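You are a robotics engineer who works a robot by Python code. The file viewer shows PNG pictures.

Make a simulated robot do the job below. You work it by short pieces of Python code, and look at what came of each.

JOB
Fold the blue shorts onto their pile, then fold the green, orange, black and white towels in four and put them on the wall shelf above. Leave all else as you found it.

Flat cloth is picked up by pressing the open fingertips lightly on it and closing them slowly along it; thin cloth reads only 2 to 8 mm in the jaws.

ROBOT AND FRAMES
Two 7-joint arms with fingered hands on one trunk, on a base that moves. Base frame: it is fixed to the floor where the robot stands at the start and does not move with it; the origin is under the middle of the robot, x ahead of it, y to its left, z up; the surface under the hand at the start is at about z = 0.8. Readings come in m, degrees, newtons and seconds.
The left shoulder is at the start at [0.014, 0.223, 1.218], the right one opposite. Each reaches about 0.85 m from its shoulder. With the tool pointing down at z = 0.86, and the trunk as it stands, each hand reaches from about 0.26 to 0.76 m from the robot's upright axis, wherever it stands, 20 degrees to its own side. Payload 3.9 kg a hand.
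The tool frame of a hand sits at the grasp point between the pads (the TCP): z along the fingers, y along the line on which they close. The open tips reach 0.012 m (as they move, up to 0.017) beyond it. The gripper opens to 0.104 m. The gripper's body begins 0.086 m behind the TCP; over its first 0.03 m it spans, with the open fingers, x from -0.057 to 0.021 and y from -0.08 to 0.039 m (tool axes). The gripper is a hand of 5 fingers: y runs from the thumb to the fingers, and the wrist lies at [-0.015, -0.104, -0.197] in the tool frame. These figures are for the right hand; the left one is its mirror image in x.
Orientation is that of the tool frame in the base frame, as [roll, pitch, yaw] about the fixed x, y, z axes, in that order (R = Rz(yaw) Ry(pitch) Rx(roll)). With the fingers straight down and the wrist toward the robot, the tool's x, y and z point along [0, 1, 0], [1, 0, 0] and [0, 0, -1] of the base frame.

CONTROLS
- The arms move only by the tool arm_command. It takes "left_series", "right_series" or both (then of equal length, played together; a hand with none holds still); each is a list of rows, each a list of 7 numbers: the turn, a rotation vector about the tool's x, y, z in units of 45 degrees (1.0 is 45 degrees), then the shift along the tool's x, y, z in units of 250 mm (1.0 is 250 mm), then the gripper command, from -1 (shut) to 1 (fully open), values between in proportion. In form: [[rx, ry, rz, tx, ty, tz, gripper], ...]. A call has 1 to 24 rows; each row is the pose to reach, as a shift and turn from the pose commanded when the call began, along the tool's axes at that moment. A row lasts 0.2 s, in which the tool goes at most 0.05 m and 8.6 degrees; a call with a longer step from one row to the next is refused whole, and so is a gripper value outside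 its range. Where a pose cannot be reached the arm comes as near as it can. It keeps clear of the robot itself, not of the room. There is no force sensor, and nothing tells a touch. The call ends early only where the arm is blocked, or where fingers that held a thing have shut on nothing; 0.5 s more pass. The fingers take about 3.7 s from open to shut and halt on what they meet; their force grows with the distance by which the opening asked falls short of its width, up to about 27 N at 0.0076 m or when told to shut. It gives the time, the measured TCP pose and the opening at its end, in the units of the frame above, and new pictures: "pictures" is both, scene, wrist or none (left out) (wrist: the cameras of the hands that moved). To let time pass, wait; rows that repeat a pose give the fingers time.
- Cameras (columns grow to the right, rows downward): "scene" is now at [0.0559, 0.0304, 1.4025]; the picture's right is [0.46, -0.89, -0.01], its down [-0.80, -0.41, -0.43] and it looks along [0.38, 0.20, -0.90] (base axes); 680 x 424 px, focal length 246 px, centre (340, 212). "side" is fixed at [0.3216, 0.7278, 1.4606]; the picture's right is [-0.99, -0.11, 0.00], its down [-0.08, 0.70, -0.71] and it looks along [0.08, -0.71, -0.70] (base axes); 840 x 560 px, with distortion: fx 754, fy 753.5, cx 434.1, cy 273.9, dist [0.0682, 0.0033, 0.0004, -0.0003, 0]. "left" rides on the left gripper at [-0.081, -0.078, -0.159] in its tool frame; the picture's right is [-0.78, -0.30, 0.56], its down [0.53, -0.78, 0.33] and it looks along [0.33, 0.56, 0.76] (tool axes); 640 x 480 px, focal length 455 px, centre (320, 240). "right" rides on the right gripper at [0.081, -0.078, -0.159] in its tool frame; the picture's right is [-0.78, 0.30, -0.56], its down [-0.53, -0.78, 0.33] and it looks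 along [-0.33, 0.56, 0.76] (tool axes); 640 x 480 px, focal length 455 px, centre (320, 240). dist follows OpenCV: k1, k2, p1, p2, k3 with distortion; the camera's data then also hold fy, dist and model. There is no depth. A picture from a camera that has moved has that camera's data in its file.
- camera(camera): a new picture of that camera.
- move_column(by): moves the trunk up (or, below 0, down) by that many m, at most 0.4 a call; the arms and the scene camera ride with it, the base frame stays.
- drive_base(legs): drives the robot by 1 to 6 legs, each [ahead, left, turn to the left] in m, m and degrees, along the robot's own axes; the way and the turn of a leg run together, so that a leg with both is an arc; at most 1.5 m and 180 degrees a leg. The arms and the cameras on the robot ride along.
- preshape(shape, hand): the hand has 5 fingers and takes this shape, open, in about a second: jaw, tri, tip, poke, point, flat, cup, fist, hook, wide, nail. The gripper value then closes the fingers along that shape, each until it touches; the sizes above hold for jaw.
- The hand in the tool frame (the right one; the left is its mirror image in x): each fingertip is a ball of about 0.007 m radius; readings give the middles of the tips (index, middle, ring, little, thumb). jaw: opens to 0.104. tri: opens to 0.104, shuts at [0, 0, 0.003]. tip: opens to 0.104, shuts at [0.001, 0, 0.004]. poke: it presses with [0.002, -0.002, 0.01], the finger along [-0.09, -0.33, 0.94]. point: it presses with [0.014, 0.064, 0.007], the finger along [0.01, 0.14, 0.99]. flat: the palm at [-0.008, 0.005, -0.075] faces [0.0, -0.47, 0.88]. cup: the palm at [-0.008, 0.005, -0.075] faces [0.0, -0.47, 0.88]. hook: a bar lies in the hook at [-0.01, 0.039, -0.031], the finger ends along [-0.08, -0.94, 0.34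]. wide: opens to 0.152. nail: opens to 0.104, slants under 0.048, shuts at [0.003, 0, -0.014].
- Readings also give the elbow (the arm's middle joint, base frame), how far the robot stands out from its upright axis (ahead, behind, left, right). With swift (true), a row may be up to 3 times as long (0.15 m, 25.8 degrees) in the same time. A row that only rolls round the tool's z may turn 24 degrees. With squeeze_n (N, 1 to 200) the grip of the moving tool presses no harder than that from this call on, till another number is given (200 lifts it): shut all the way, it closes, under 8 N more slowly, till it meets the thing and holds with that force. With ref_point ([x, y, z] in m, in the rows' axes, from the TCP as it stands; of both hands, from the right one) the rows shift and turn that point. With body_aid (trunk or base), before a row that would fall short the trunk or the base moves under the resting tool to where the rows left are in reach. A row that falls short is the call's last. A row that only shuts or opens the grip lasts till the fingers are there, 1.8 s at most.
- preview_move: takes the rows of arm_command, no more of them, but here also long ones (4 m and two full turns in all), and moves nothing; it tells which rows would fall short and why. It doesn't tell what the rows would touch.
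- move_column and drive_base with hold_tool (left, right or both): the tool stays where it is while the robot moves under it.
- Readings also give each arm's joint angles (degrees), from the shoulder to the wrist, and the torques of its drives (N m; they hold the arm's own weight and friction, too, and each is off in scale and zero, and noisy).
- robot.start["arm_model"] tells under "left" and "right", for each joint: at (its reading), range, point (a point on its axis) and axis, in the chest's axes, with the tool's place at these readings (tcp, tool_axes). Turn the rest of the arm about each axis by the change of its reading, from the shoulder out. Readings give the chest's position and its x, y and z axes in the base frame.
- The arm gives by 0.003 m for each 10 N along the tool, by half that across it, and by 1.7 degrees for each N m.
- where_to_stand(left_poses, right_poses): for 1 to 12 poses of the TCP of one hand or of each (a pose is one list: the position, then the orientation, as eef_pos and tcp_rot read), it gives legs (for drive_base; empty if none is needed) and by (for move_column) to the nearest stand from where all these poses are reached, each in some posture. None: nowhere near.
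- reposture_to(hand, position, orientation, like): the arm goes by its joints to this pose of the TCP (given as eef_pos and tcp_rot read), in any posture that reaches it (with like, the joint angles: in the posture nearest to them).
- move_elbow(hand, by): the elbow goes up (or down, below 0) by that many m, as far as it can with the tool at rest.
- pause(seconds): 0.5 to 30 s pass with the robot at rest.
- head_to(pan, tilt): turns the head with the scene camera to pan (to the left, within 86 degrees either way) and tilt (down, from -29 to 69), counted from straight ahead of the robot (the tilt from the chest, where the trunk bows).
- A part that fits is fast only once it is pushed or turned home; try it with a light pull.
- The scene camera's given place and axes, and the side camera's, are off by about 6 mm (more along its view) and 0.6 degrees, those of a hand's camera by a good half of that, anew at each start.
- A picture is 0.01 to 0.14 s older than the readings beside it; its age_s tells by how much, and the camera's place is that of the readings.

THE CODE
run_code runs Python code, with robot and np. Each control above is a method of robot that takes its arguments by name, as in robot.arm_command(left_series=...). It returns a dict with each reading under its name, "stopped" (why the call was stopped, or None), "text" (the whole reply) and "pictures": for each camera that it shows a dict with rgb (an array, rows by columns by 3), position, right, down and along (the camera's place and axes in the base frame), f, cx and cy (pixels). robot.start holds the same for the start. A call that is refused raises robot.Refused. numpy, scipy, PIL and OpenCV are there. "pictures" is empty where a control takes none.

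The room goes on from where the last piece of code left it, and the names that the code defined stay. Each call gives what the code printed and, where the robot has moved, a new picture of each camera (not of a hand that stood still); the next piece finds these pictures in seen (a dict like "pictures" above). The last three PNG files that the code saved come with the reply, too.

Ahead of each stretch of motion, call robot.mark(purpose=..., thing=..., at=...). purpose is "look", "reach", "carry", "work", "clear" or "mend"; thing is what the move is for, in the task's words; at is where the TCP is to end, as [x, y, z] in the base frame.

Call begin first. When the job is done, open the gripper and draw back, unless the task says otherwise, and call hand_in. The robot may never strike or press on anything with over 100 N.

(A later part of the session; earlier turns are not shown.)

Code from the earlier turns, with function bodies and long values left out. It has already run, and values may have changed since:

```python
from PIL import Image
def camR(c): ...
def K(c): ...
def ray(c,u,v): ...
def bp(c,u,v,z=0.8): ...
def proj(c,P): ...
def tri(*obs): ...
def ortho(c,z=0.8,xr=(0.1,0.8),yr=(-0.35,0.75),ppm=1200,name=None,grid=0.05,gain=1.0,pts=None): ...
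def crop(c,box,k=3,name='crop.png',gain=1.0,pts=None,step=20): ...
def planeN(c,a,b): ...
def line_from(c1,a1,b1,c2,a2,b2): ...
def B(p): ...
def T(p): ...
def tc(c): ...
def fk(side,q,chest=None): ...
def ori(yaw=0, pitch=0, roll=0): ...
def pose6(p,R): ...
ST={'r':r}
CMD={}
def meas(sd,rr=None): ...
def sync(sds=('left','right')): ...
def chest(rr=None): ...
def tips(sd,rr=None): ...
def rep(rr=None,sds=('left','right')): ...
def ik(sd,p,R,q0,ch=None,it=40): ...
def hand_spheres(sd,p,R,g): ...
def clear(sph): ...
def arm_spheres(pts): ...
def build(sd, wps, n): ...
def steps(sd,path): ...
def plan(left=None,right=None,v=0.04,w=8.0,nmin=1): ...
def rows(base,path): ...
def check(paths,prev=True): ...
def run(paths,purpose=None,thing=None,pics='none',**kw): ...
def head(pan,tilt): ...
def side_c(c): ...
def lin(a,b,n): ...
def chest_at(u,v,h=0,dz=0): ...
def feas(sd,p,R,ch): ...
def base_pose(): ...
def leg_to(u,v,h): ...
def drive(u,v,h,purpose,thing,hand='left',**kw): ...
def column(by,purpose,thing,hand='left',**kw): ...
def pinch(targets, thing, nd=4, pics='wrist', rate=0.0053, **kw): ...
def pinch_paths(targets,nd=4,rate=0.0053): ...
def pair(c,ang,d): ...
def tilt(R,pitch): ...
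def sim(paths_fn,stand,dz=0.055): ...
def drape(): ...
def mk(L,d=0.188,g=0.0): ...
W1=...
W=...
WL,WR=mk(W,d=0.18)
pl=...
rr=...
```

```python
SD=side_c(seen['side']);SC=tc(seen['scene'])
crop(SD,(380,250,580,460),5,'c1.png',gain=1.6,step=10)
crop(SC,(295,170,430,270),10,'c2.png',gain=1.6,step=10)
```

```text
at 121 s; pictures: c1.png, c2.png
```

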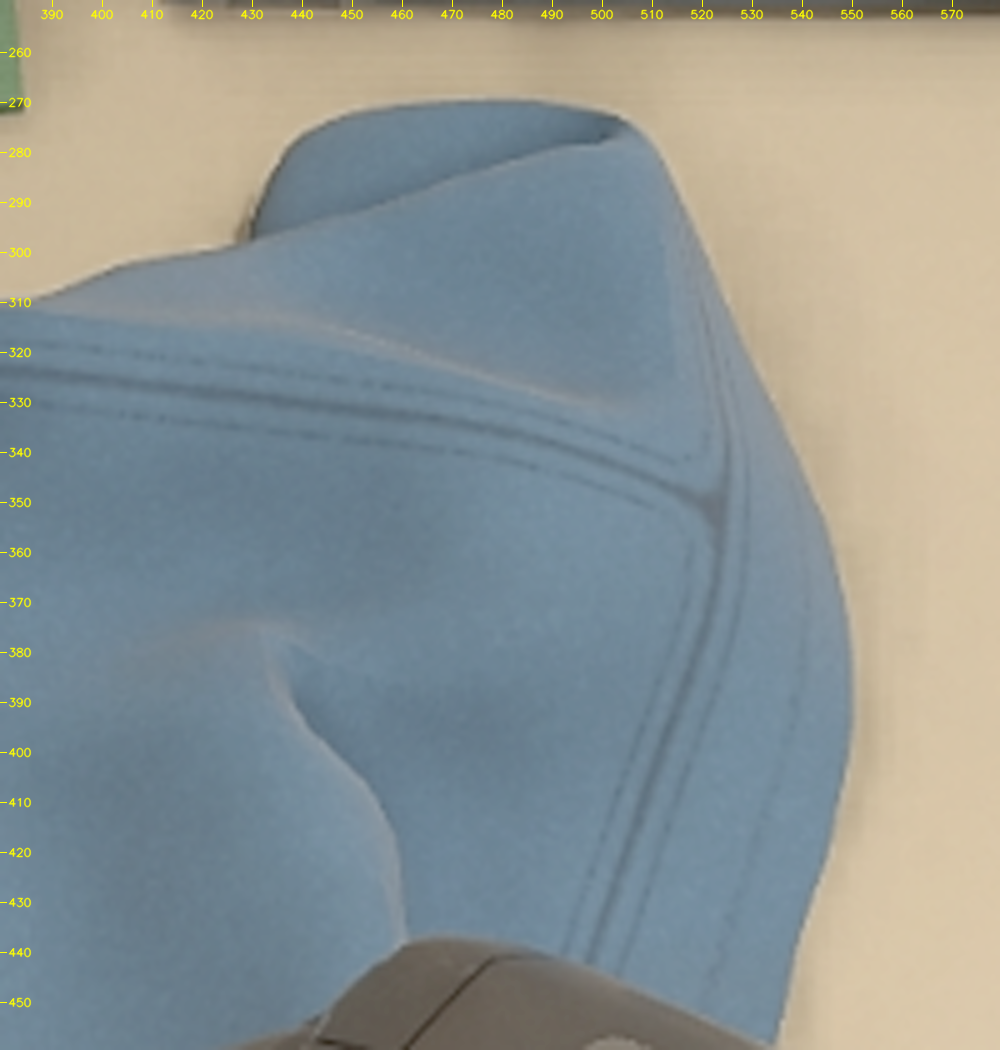

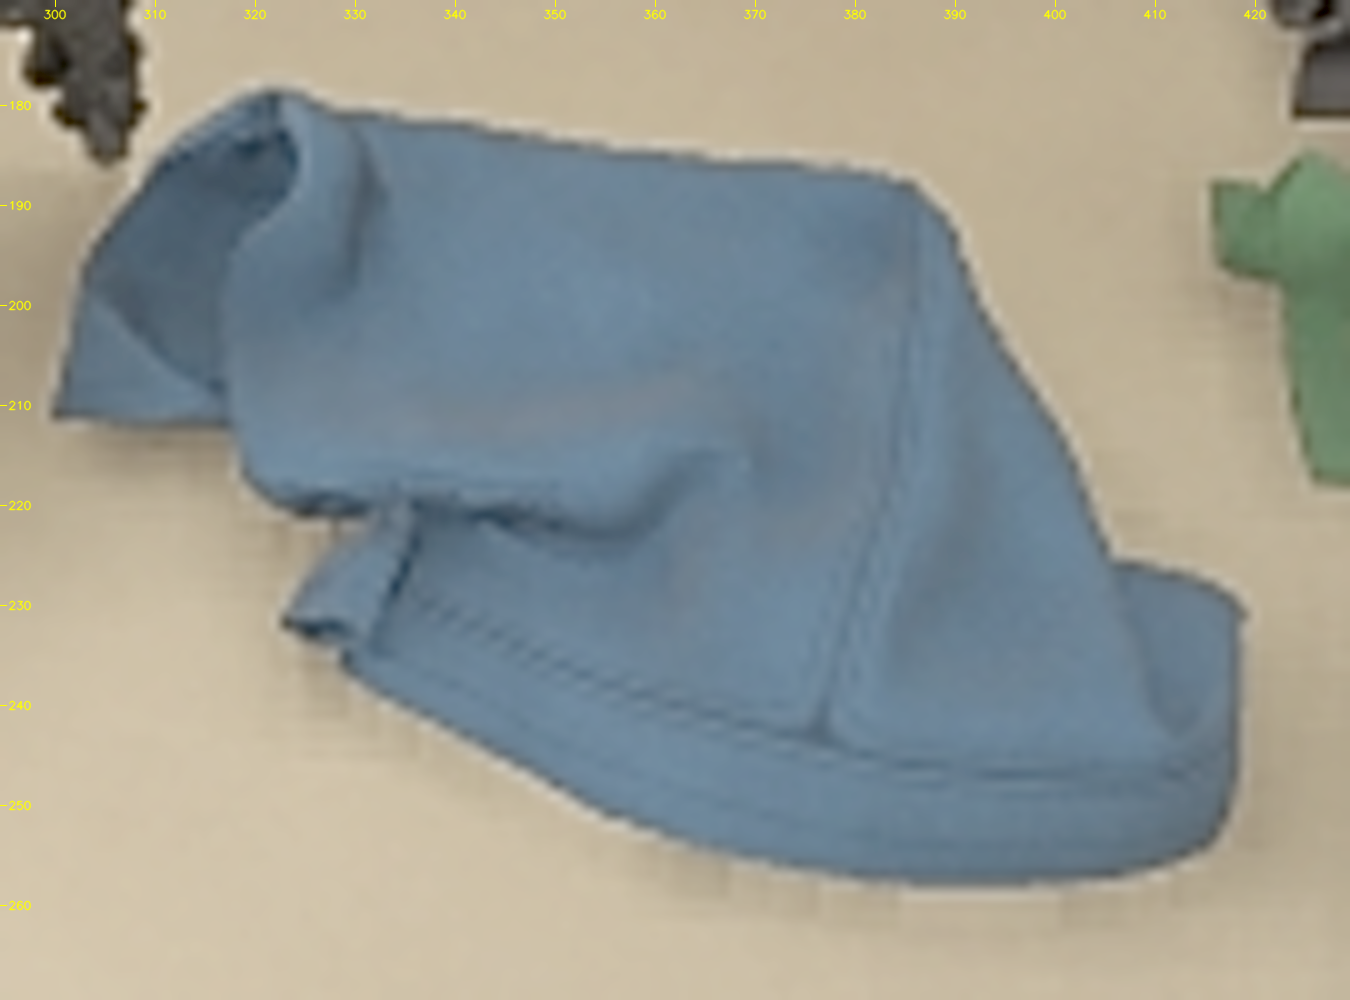

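```python
LC=tc(seen['left'])
print('junction',tri((SC,376.7,242.7),(SD,523,351)))
print('left corner',tri((SC,323,232),(LC,578,278)),'band end',tri((SC,335,220),(LC,524,203)),'edge',tri((SC,328.5,235.5),(LC,612,249)))
robot.mark(purpose='mend',thing='blue shorts',at=[float(x) for x in B(CMD['right'][0])])
rr=robot.move_elbow(hand='right',by=-0.13);ST['r']=rr;rep()
if T(rr['right_elbow'])[1]>-0.15:
    rr=drive(-0.16,0.10,0,'mend','blue shorts')
```

```text
junction (array([0.3039, 0.1778, 0.8397]), [0.0018, 0.0018])
left corner (array([0.3251, 0.3487, 0.8127]), [0.0014, 0.0014]) band end (array([0.3635, 0.3173, 0.8348]), [0.0013, 0.0013]) edge (array([0.3134, 0.3277, 0.8166]), [0.0015, 0.0015])
t 122.8 stopped None base [-0.1579  0.1891] -0.1 chest [-0.1845  0.1904  1.2739]
  left p [0.3699 0.4376 0.9503] err [-0.      0.0005 -0.0001] rot err 0.0 gap 0.0592 elbow [0.0071 0.6345 1.086 ]
    q [34.8, 44.5, -31.5, 92.6, 65.0, -61.7, -16.9] tq [18.05, 8.04, 6.95, 5.26, 0.26, 1.21, 0.05]
  right p [ 0.3628 -0.0323  1.0199] err [-0.0002  0.0002  0.    ] rot err 0.1 gap 0.0689 elbow [-0.0485 -0.0789  0.964 ]
    q [14.0, 7.8, 0.6, 119.1, 11.0, -71.0, -0.7] tq [9.66, 1.71, 0.77, 6.29, -0.14, 1.09, 0.03]
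t 124.5 stopped None base [-0.1569  0.1068] 0.0 chest [-0.1864  0.1043  1.2739]
  left p [0.3673 0.353  0.9505] err [0. 0. 0.] rot err 0.0 gap 0.0594 elbow [0.004  0.5483 1.086 ]
    q [34.9, 44.5, -31.5, 92.6, 65.0, -61.7, -16.8] tq [17.43, 8.97, 6.72, 4.71, 0.3, 1.29, -0.01]
  right p [ 0.3617 -0.1166  1.0198] err [0. 0. 0.] rot err 0.0 gap 0.0689 elbow [-0.0495 -0.1643  0.964 ]
    q [14.0, 7.9, 0.5, 119.1, 11.0, -70.9, -0.5] tq [9.84, 1.04, 1.25, 6.1, -0.1, 1.0, -0.02]
at 125 s; pictures: scene, right, left, side
```

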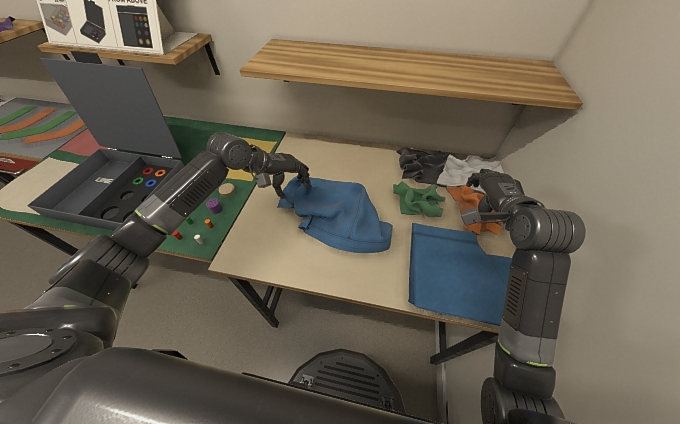

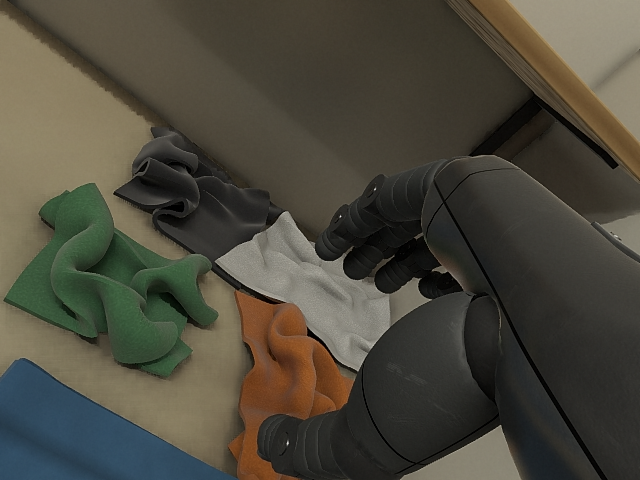

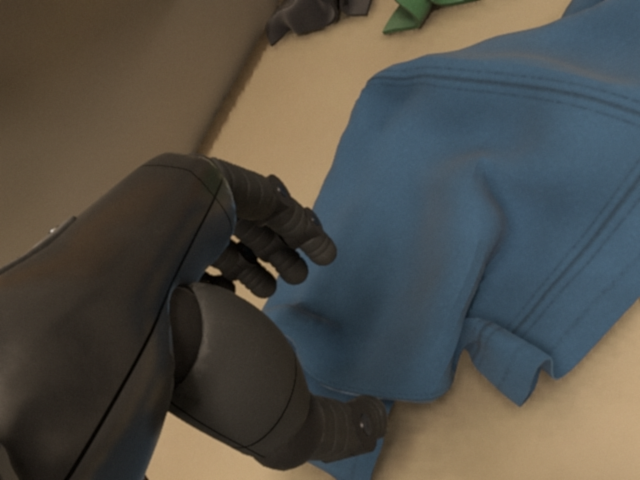

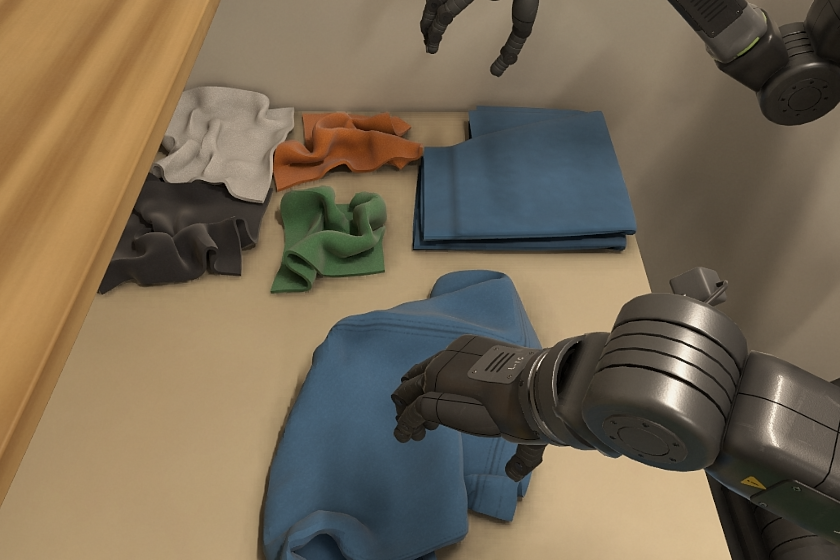

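```python
CMD['left']=(CMD['left'][0],CMD['left'][1],0.06)
pl=plan(left=[([0.34,0.335,0.885],ori(-70,0),0.056),([0.334,0.326,0.85],ori(-80,0),0.054)],v=0.03)
check(pl)
rr=run(pl,'mend','blue shorts',pics='wrist');rep(sds=['left'])
ortho(tc(rr['pictures']['left']),z=0.812,xr=(0.24,0.44),yr=(0.2,0.42),name='o1.png',ppm=3000,grid=0.02,pts=tips('left'),gain=1.4)
```

```text
left 7 rows ikerr 0.0000 q [ 39.  35. -40.  70.  83. -72. -69.] elbow [0.038 0.506 1.072] {}
preview: every row is in reach
left fingertips at the last pose, as now bent (base frame): [[0.299, 0.326, 0.846], [0.316, 0.33, 0.846], [0.332, 0.335, 0.85], [0.346, 0.336, 0.862], [0.283, 0.399, 0.847]]
t 126.6 stopped None base [-0.1569  0.107 ] 0.0 chest [-0.1862  0.1043  1.2739]
  left p [0.334  0.3258 0.85  ] err [-0.     -0.0002  0.    ] rot err 0.2 gap 0.0538 elbow [0.0372 0.5051 1.071 ]
    q [39.0, 35.2, -39.7, 70.1, 82.7, -72.8, -69.0] tq [20.28, 6.03, 5.37, 5.72, 0.75, 0.57, 0.05]
at 127 s; pictures: scene, left, side, o1.png
```

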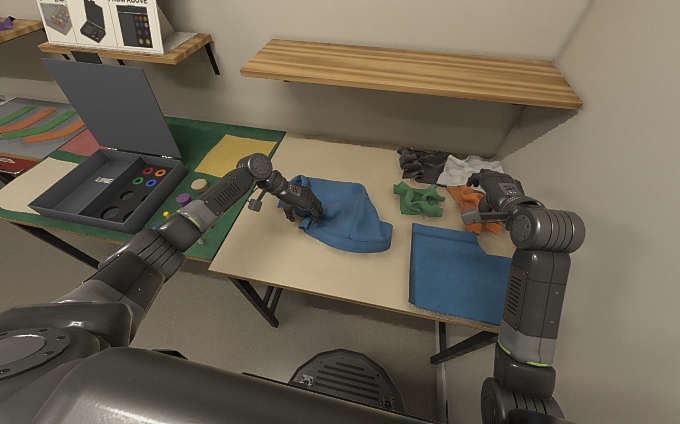

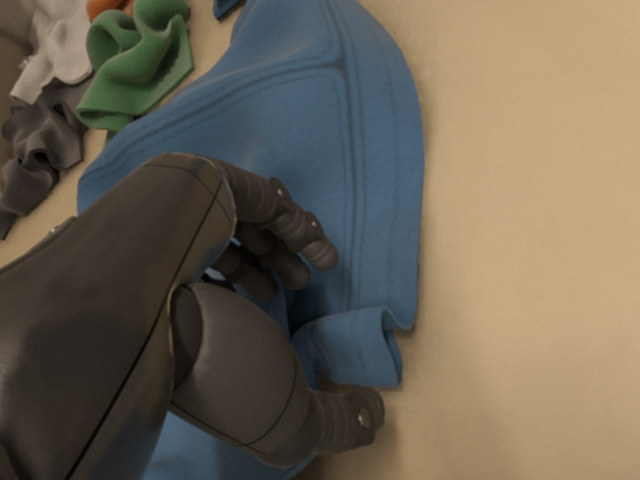

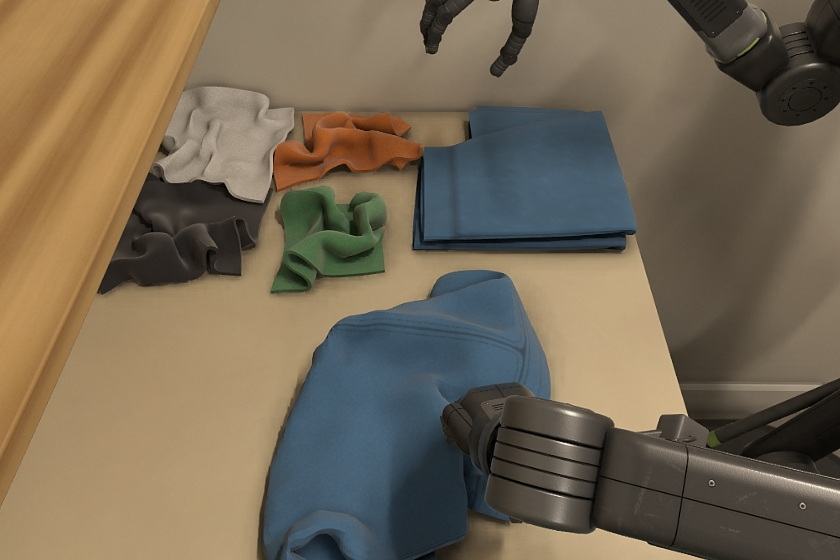

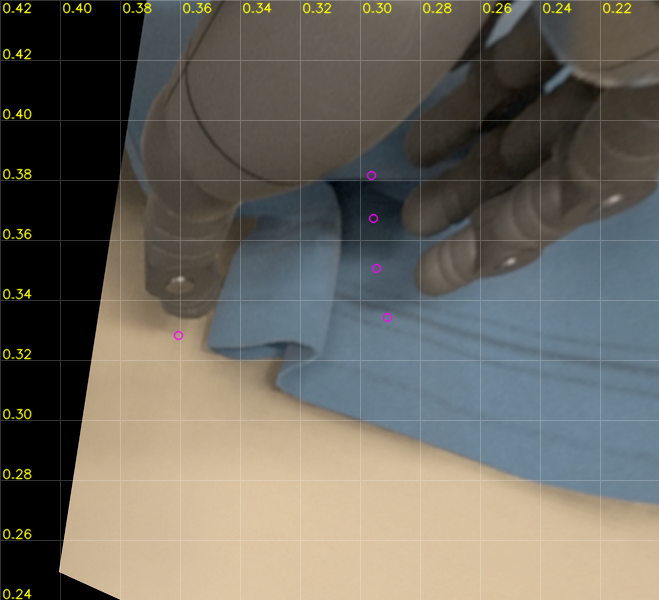

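```python
rr=pinch({'left':([0.338,0.326,0.8115],[0.339,0.318,0.8115],ori(-84,1),ori(-84,2))},'blue shorts',nd=5);rep(sds=['left'])
if not rr['stopped'] and rr['left_finger_gap']>0.002:
    pl=plan(left=[([0.325,0.27,0.90],ori(-78,0),0.0),([0.305,0.18,0.955],ori(-68,0),0.0),([0.30,0.08,0.925],ori(-58,0),0.0)],v=0.025)
    check(pl)
    rr=run(pl,'mend','blue shorts',pics='both');rep(sds=['left'])
```

```text
t 130.6 stopped None base [-0.1569  0.107 ] -0.1 chest [-0.1863  0.104   1.2739]
  left p [0.3403 0.3181 0.814 ] err [0.0013 0.0001 0.0025] rot err 0.1 gap 0.0091 elbow [0.0485 0.4816 1.062 ]
    q [39.7, 30.4, -39.8, 59.5, 84.3, -72.4, -80.2] tq [16.58, 4.81, 3.37, 3.97, 0.19, -0.02, 0.1]
left 17 rows ikerr 0.0002 q [ 42.  16. -51.  94.  46. -71.  -4.] elbow [0.073 0.404 1.044] {'table': (0.056, 'f')}
preview: every row is in reach
left fingertips at the last pose, as now bent (base frame): [[0.291, 0.098, 0.921], [0.306, 0.111, 0.921], [0.316, 0.126, 0.924], [0.328, 0.134, 0.937], [0.285, 0.113, 0.926]]
t 134.7 stopped None base [-0.1569  0.107 ] 0.0 chest [-0.1861  0.1029  1.2735]
  left p [0.301  0.079  0.9241] err [ 0.001  -0.001  -0.0009] rot err 0.4 gap 0.0059 elbow [0.0737 0.4042 1.045 ]
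    q [41.8, 16.3, -51.7, 94.5, 45.4, -70.9, -3.9] tq [19.61, -1.89, 5.77, 6.62, 0.07, 1.31, 0.06]
at 135 s; pictures: scene, left, side
```

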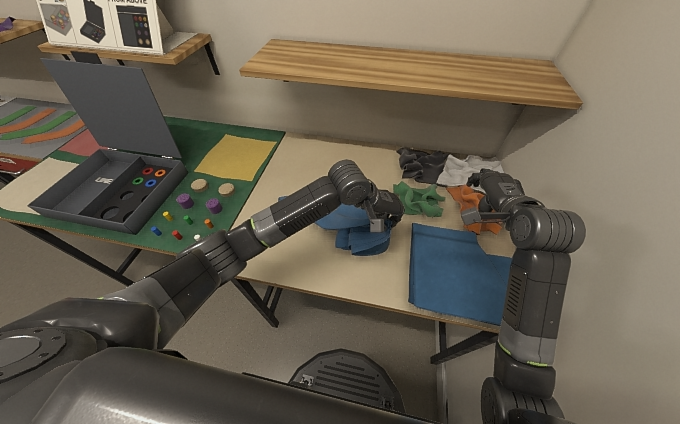

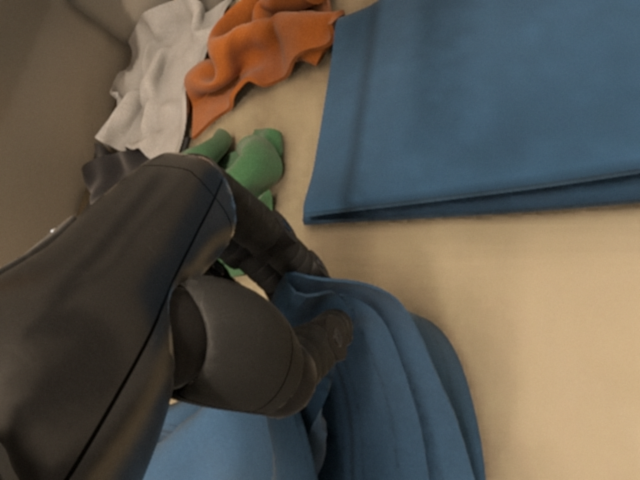

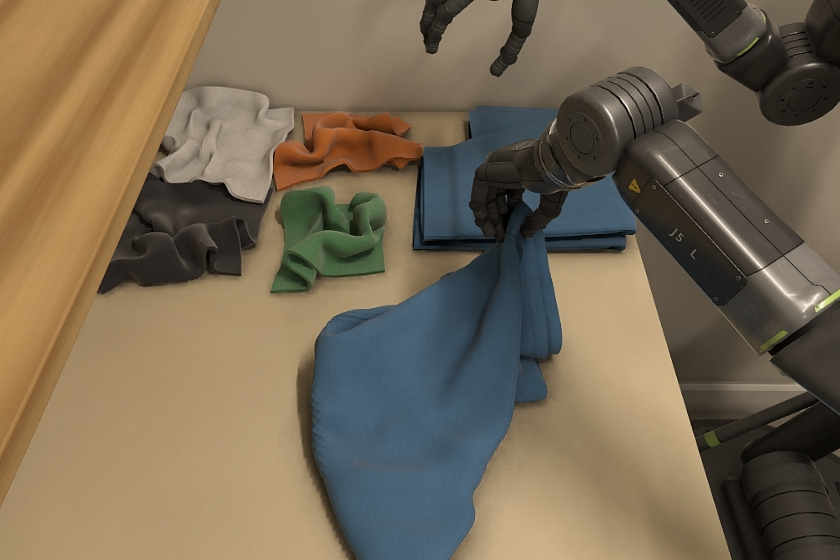

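```python
SD=side_c(seen['side']);SC=tc(seen['scene'])
crop(SD,(460,190,600,430),5,'c1.png',gain=1.8,step=10)
crop(SC,(305,195,410,270),12,'c2.png',gain=1.7,step=10)
crop(seen['left'],(240,240,520,480),4,'c3.png',gain=1.8)
```

```text
at 135 s; pictures: c1.png, c2.png, c3.png
```

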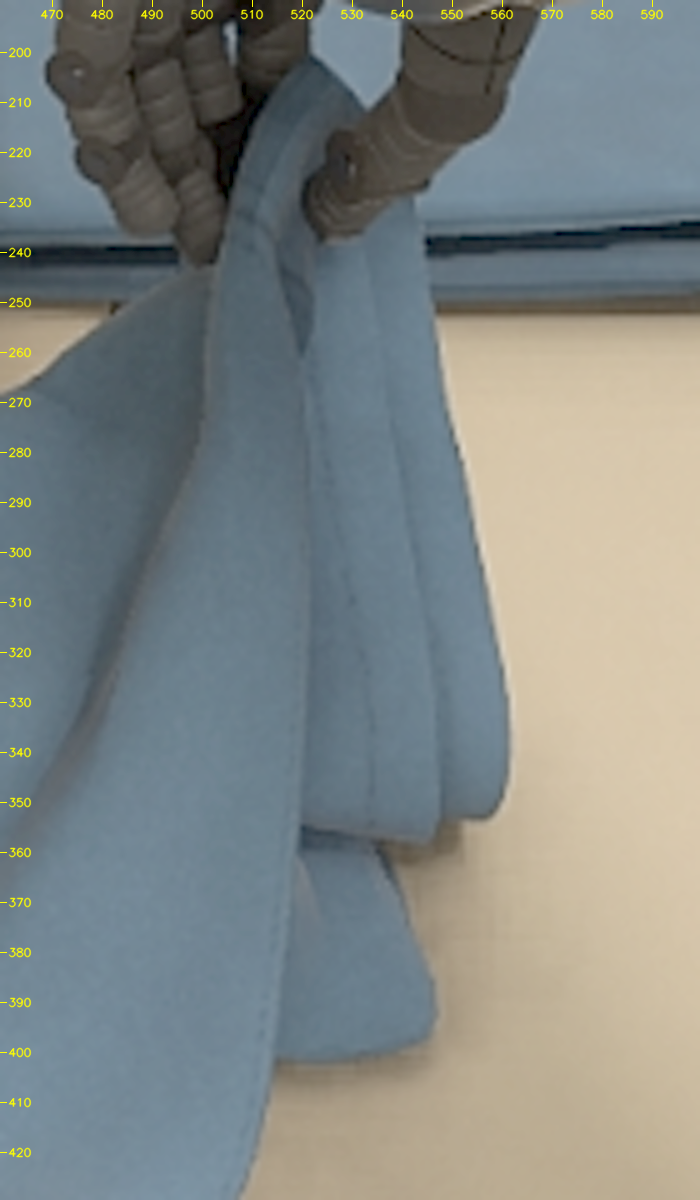

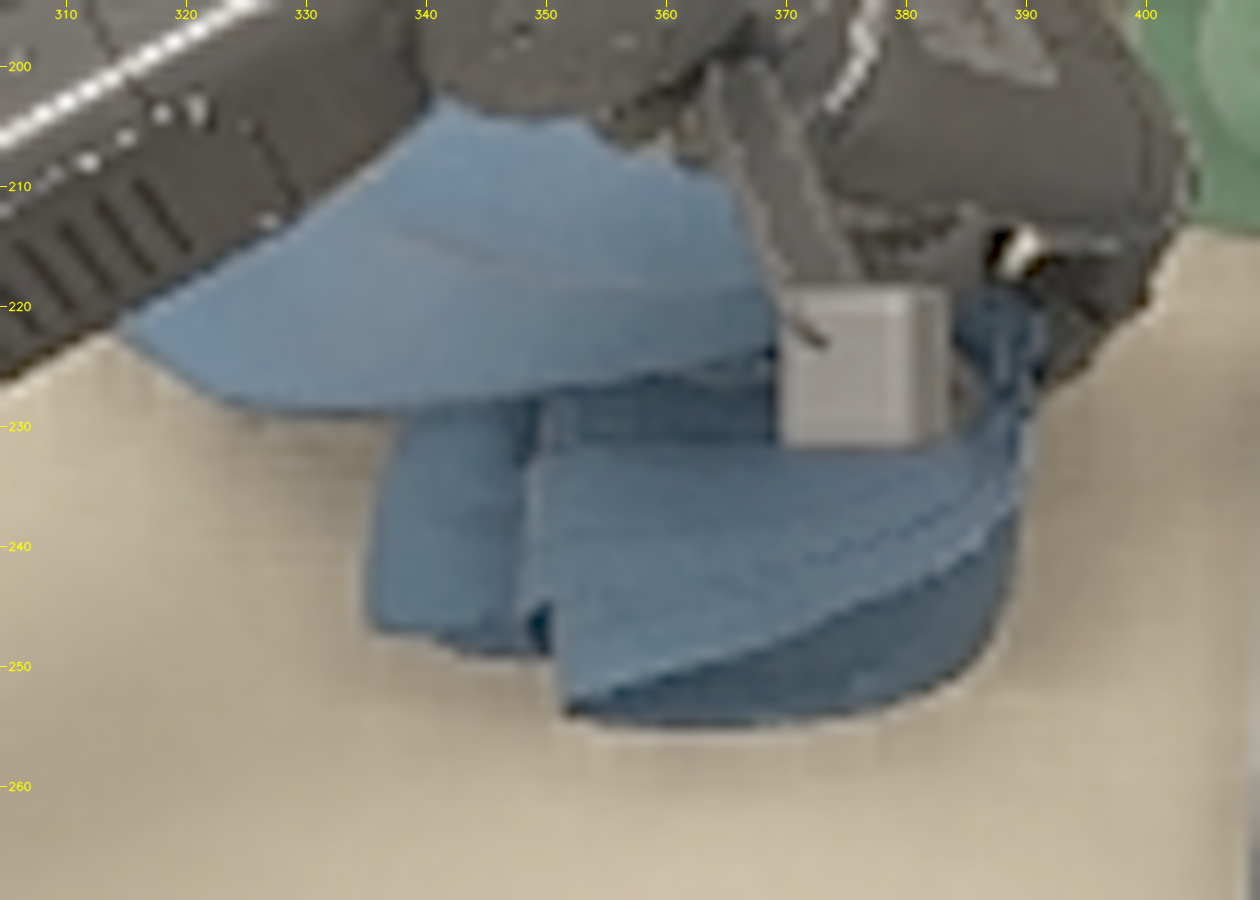

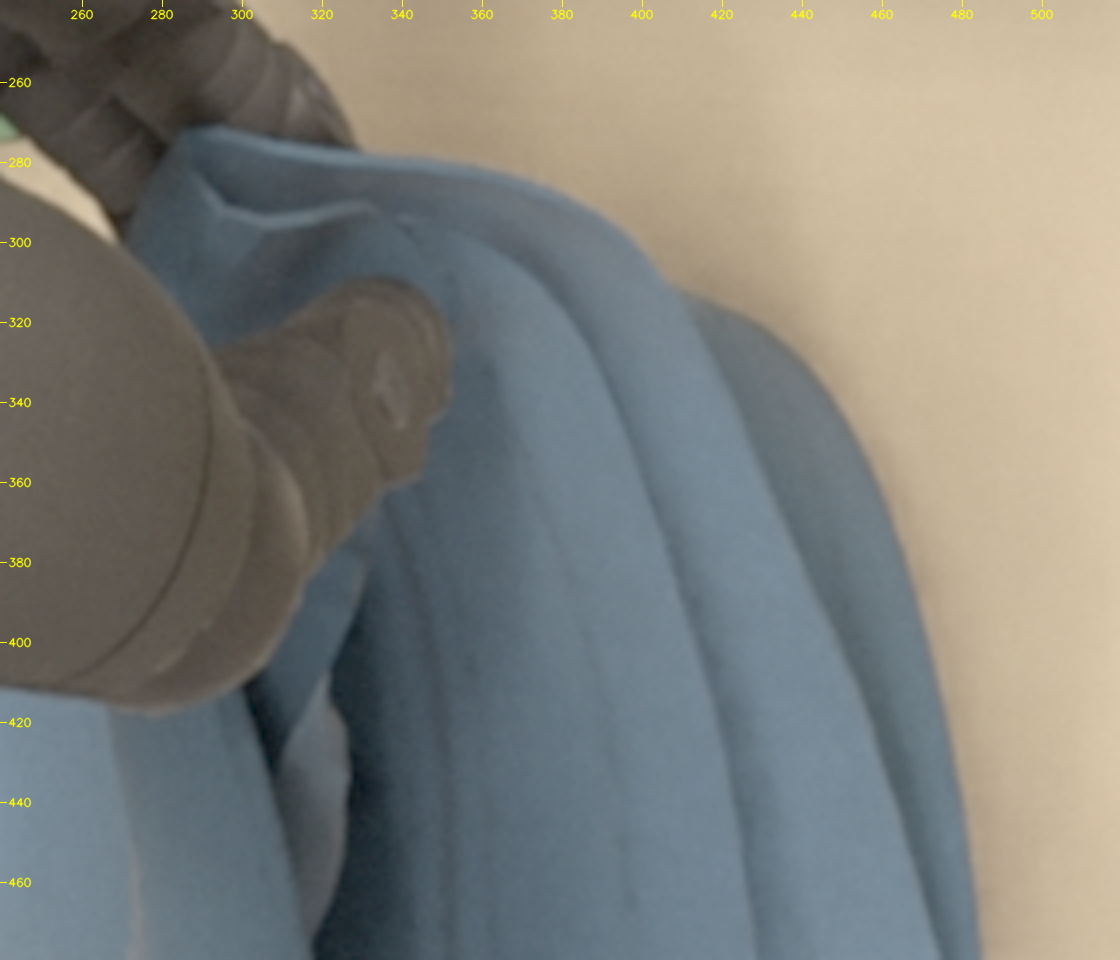

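```python
print('back fold tip',tri((SC,351.5,253.5),(SD,558,352)))
print('front fold tip',tri((SC,349,245),(SD,546,357)))
print('front fold at band',tri((SC,350,232),(SD,520,355)))
print('piece',tri((SC,335.5,247),(SD,545,397)),tri((SC,337.5,230),(SD,514,401)))
print('flap edge',tri((SC,337.5,229),(SD,508,430)), tri((SC,322,228),(SD,475,490)))
```

```text
back fold tip (array([0.2628, 0.161 , 0.8174]), [0.0023, 0.0023])
front fold tip (array([0.2807, 0.1744, 0.8288]), [0.0051, 0.0051])
front fold at band (array([0.3129, 0.1808, 0.8448]), [0.0089, 0.0089])
piece (array([0.2813, 0.2135, 0.8066]), [0.0013, 0.0013]) (array([0.323 , 0.2235, 0.8256]), [0.0108, 0.0108])
flap edge (array([0.3346, 0.2338, 0.8012]), [0.02, 0.02]) (array([0.3631, 0.2874, 0.761 ]), [0.0099, 0.0099])
at 135 s; pictures: none, as the robot has not moved
```

```python
pl=plan(left=[([0.245,0.085,0.985],ori(-55,10),0.0),([0.185,0.075,0.985],ori(-52,14),0.0),([0.20,0.01,0.94],ori(-52,8),0.0),([0.225,-0.025,0.885],ori(-52,2),0.0)],v=0.022)
check(pl)
```

```text
left 21 rows ikerr 0.0003 q [ 32.   4. -60.  97.  22. -70.  13.] elbow [0.035 0.333 1.002] {'pile': (0.078, 'f')}
preview: every row is in reach
left fingertips at the last pose, as now bent (base frame): [[0.237, -0.01, 0.88], [0.244, 0.002, 0.881], [0.251, 0.017, 0.884], [0.262, 0.027, 0.897], [0.226, 0.001, 0.884]]
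at 137 s; pictures: scene, side
```

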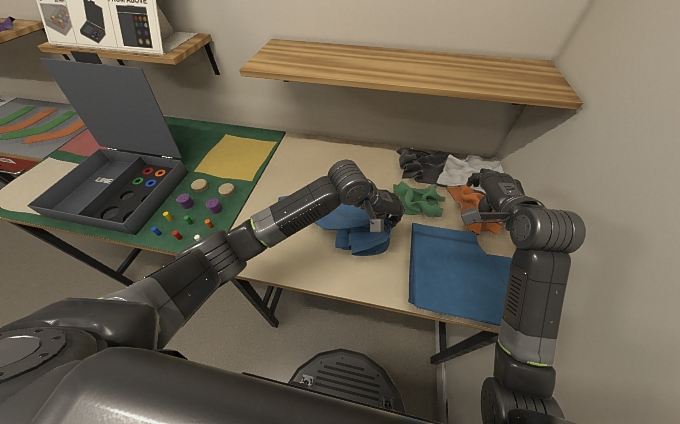

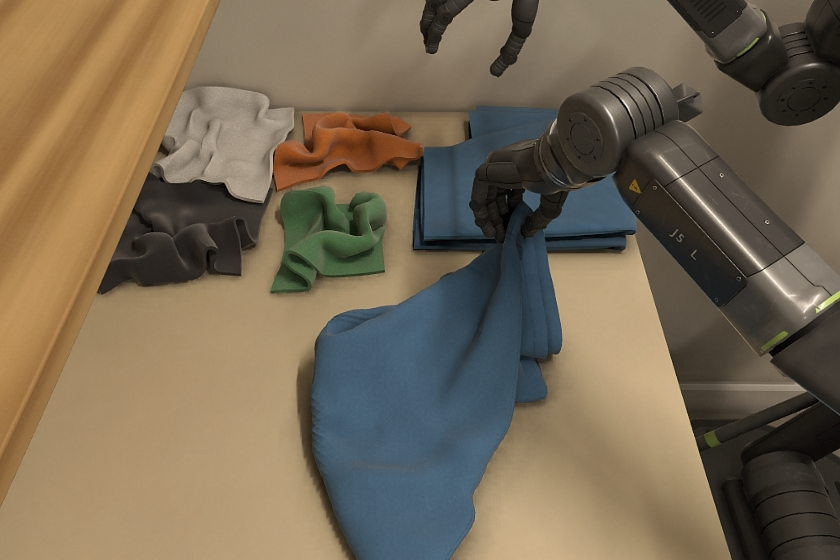

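```python
pl=plan(left=[([0.25,0.085,0.98],ori(-55,10),0.0),([0.19,0.075,0.995],ori(-52,14),0.0)],v=0.022)
rr=run(pl,'mend','blue shorts',pics='both');rep(sds=['left'])
SD=side_c(rr['pictures']['side']);SC=tc(rr['pictures']['scene'])
crop(SD,(400,100,700,440),3.5,'c1.png',gain=1.8,step=20)
crop(SC,(295,185,430,300),9,'c2.png',gain=1.7,step=10)
```

```text
t 140.1 stopped None base [-0.1569  0.107 ] 0.0 chest [-0.1868  0.1033  1.2735]
  left p [0.1908 0.0751 0.9949] err [ 0.0008  0.0001 -0.0001] rot err 0.2 gap 0.0057 elbow [0.0076 0.4421 1.009 ]
    q [28.0, 23.2, -49.2, 129.2, 29.2, -74.2, 15.7] tq [14.32, -1.77, 4.34, 6.16, -0.2, 1.61, 0.01]
Traceback (most recent call last):
  File "code64", line 4, in <module>
    SD=side_c(rr['pictures']['side']);SC=tc(rr['pictures']['scene'])
              ~~~~~~~~~~~~~~^^^^^^^^
KeyError: 'side'
at 140 s; pictures: scene, left, side
```

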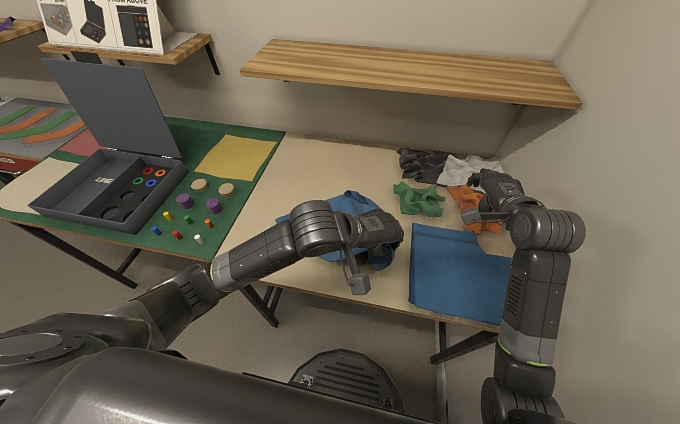

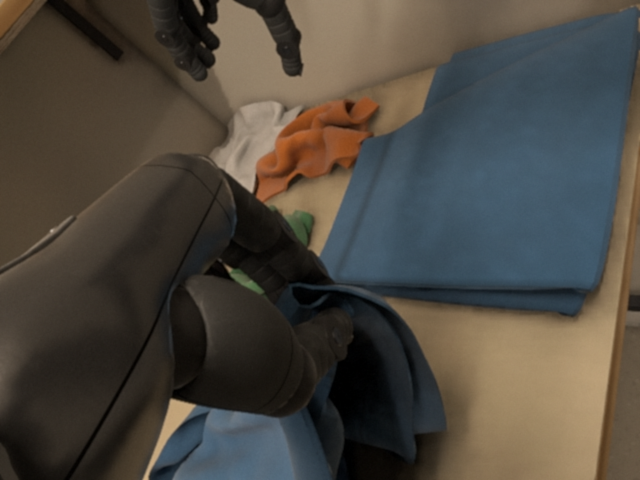

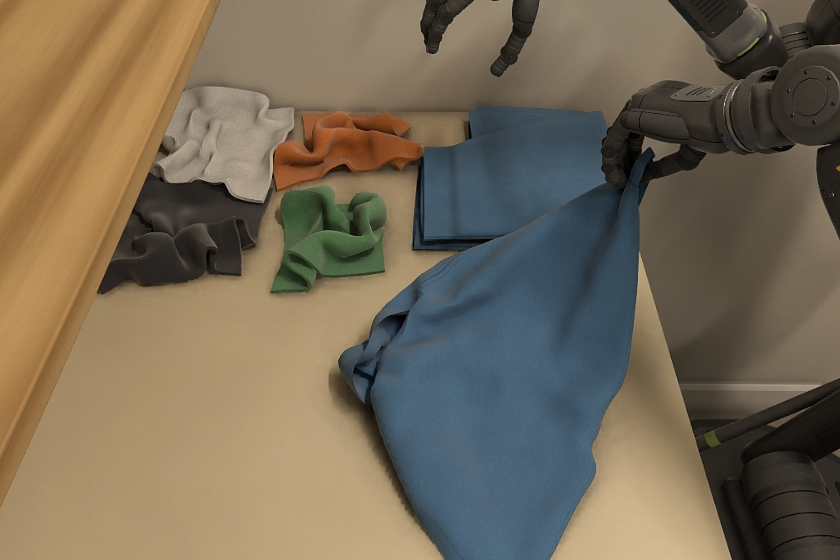

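```python
pl=plan(left=[([0.22,0.015,0.945],ori(-52,8),0.0),([0.255,-0.025,0.88],ori(-52,2),0.0)],v=0.022)
rr=run(pl,'mend','blue shorts',pics='both');rep(sds=['left'])
def snap(n):
    c=robot.camera(camera=n)['pictures'][n];return side_c(c) if n=='side' else tc(c)
SD=snap('side');SC=snap('scene')
crop(SD,(380,130,660,440),3.5,'c1.png',gain=1.8,step=20)
crop(SC,(295,185,430,300),9,'c2.png',gain=1.7,step=10)
```

```text
t 142.7 stopped None base [-0.1569  0.107 ] 0.0 chest [-0.1865  0.1025  1.2735]
  left p [ 0.256  -0.026   0.8794] err [ 0.001  -0.001  -0.0006] rot err 0.2 gap 0.0057 elbow [0.0495 0.3275 1.011 ]
    q [35.0, 3.0, -58.4, 89.9, 25.3, -66.9, 10.2] tq [16.74, -6.51, 4.34, 7.93, -0.36, 1.35, 0.04]
at 143 s; pictures: scene, left, side, c1.png, c2.png
```

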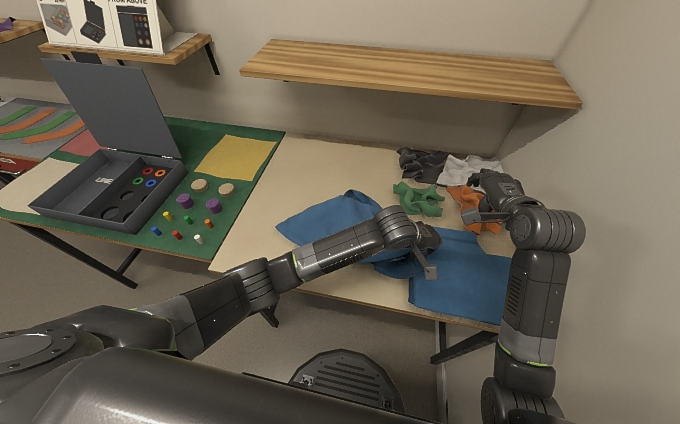

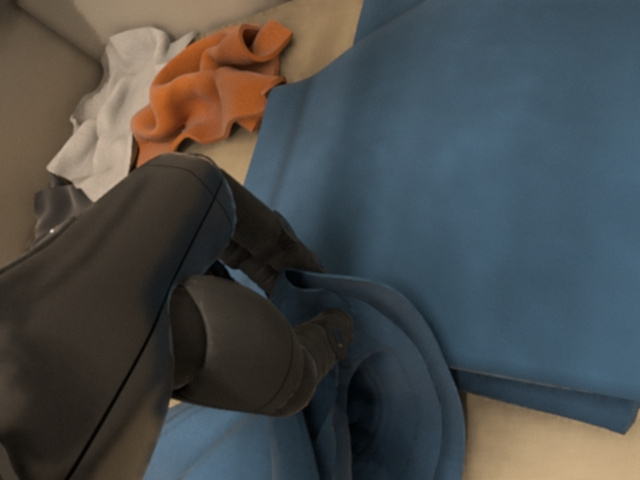

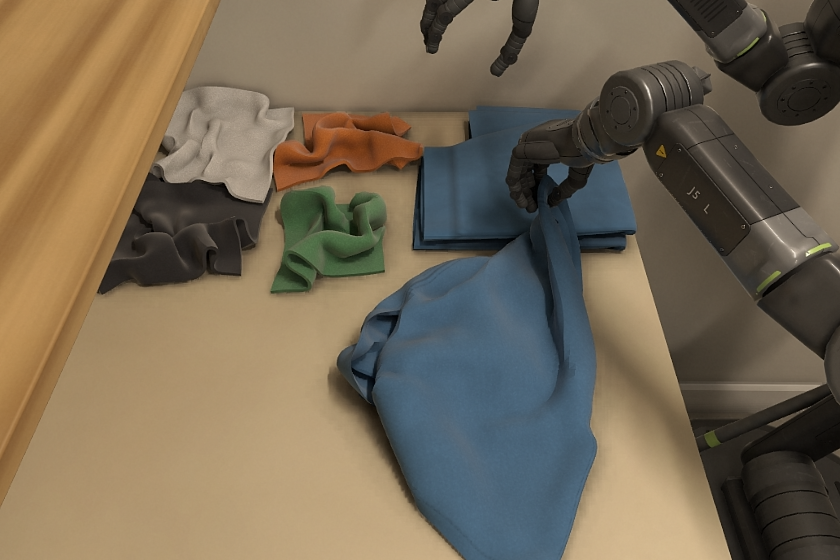

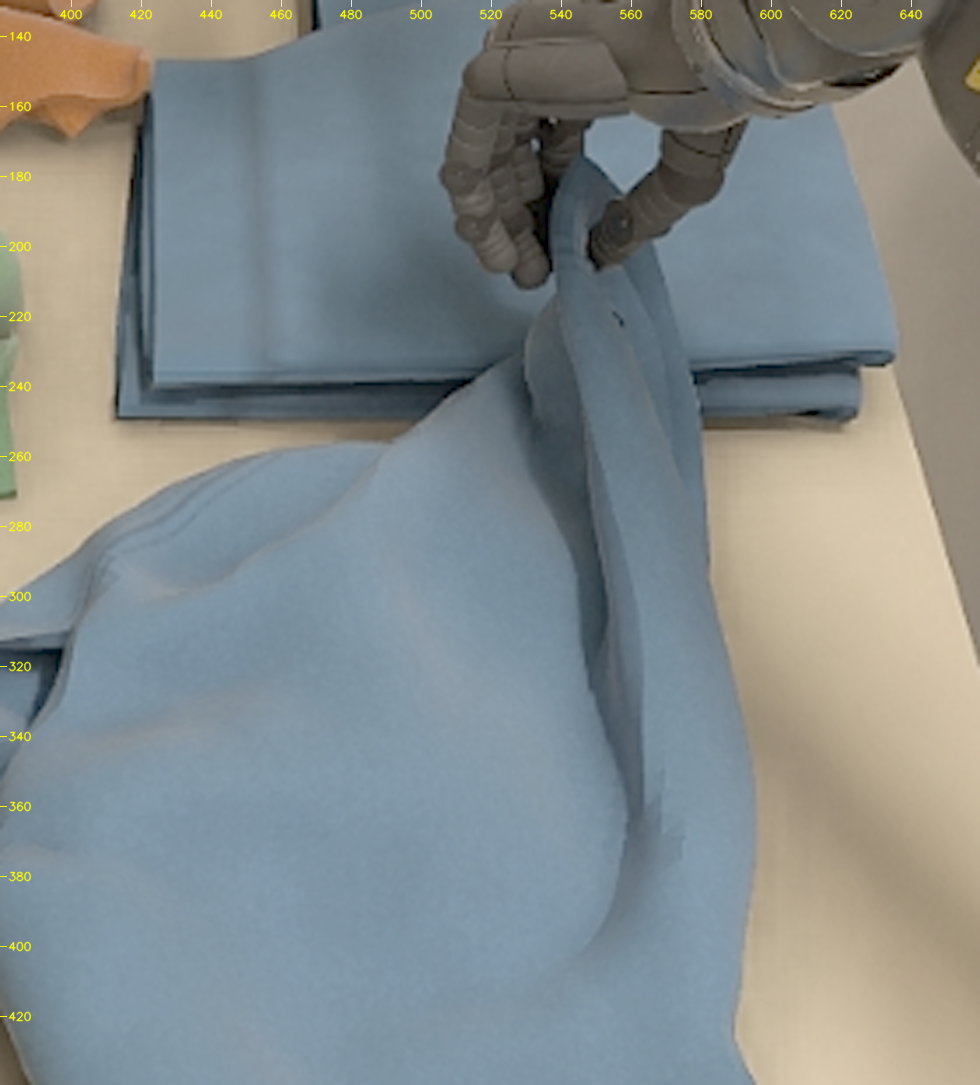

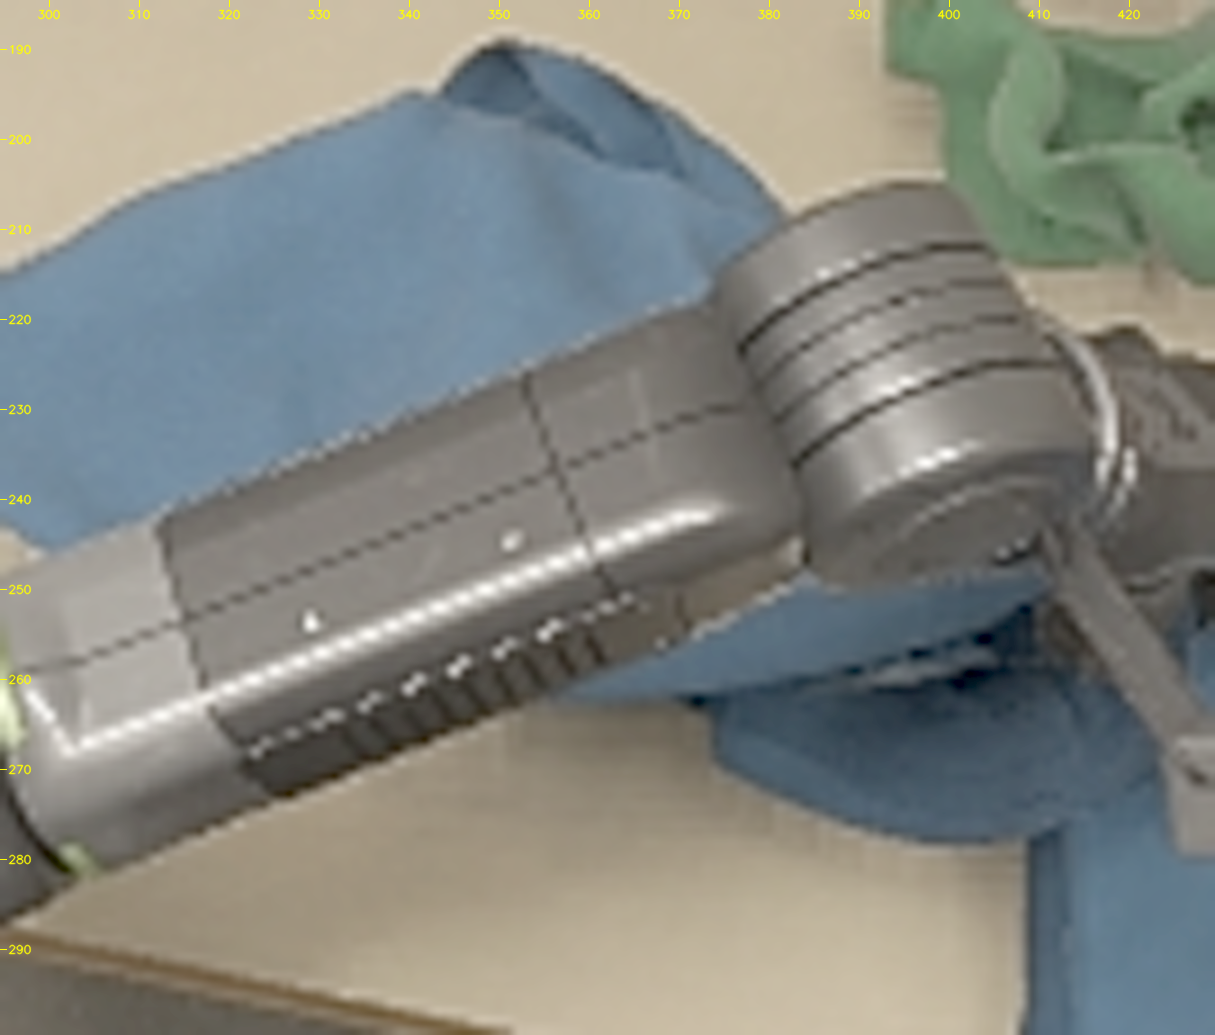

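```python
pl=plan(left=[([0.27,0.08,1.02],ori(-40,15,-10),0.0),([0.31,0.22,1.22],ori(-20,35,-30),0.0),([0.32,0.28,1.36],ori(-10,48,-40),0.0)],v=0.04)
check(pl)
```

```text
left 20 rows ikerr 0.0000 q [ 46.  35.   2. 119.  71. -64.  25.] elbow [0.06  0.513 1.103] {}
preview: every row is in reach
left fingertips at the last pose, as now bent (base frame): [[0.298, 0.31, 1.369], [0.301, 0.321, 1.361], [0.304, 0.335, 1.351], [0.306, 0.354, 1.353], [0.284, 0.315, 1.36]]
at 145 s; pictures: scene, side
```

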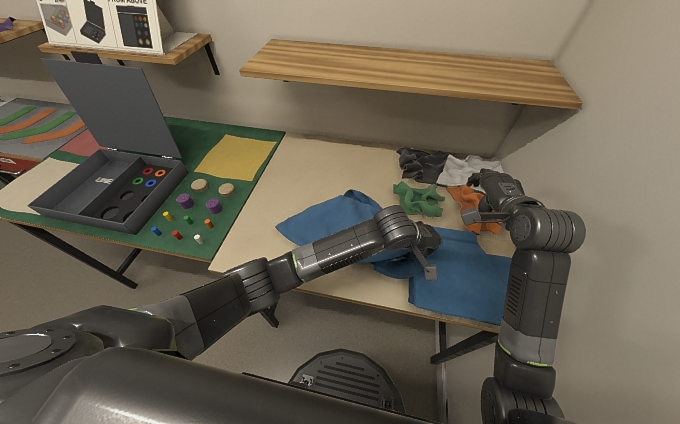

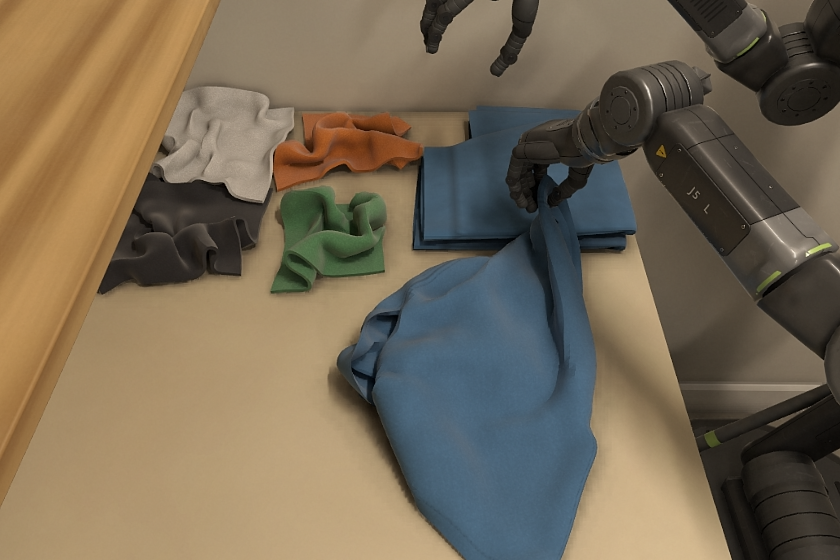

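```python
rr=run(pl,'mend','blue shorts',pics='both');rep(sds=['left'])
RC=snap('right');SC=snap('scene');SD=snap('side')
crop(SC,(200,20,440,290),4,'c2.png',gain=1.7,step=10)
Image.fromarray(RC['rgb']).save('c1.png')
```

```text
t 149.9 stopped None base [-0.1569  0.107 ] 0.0 chest [-0.1862  0.1045  1.2744]
  left p [0.3212 0.2808 1.3593] err [ 0.0012  0.0008 -0.0007] rot err 0.3 gap 0.0055 elbow [0.0614 0.5143 1.105 ]
    q [46.6, 34.8, 1.3, 118.6, 70.6, -64.3, 24.8] tq [18.55, 6.56, 4.8, 2.72, 0.08, 2.27, 0.07]
at 150 s; pictures: scene, left, side, c2.png, c1.png
```

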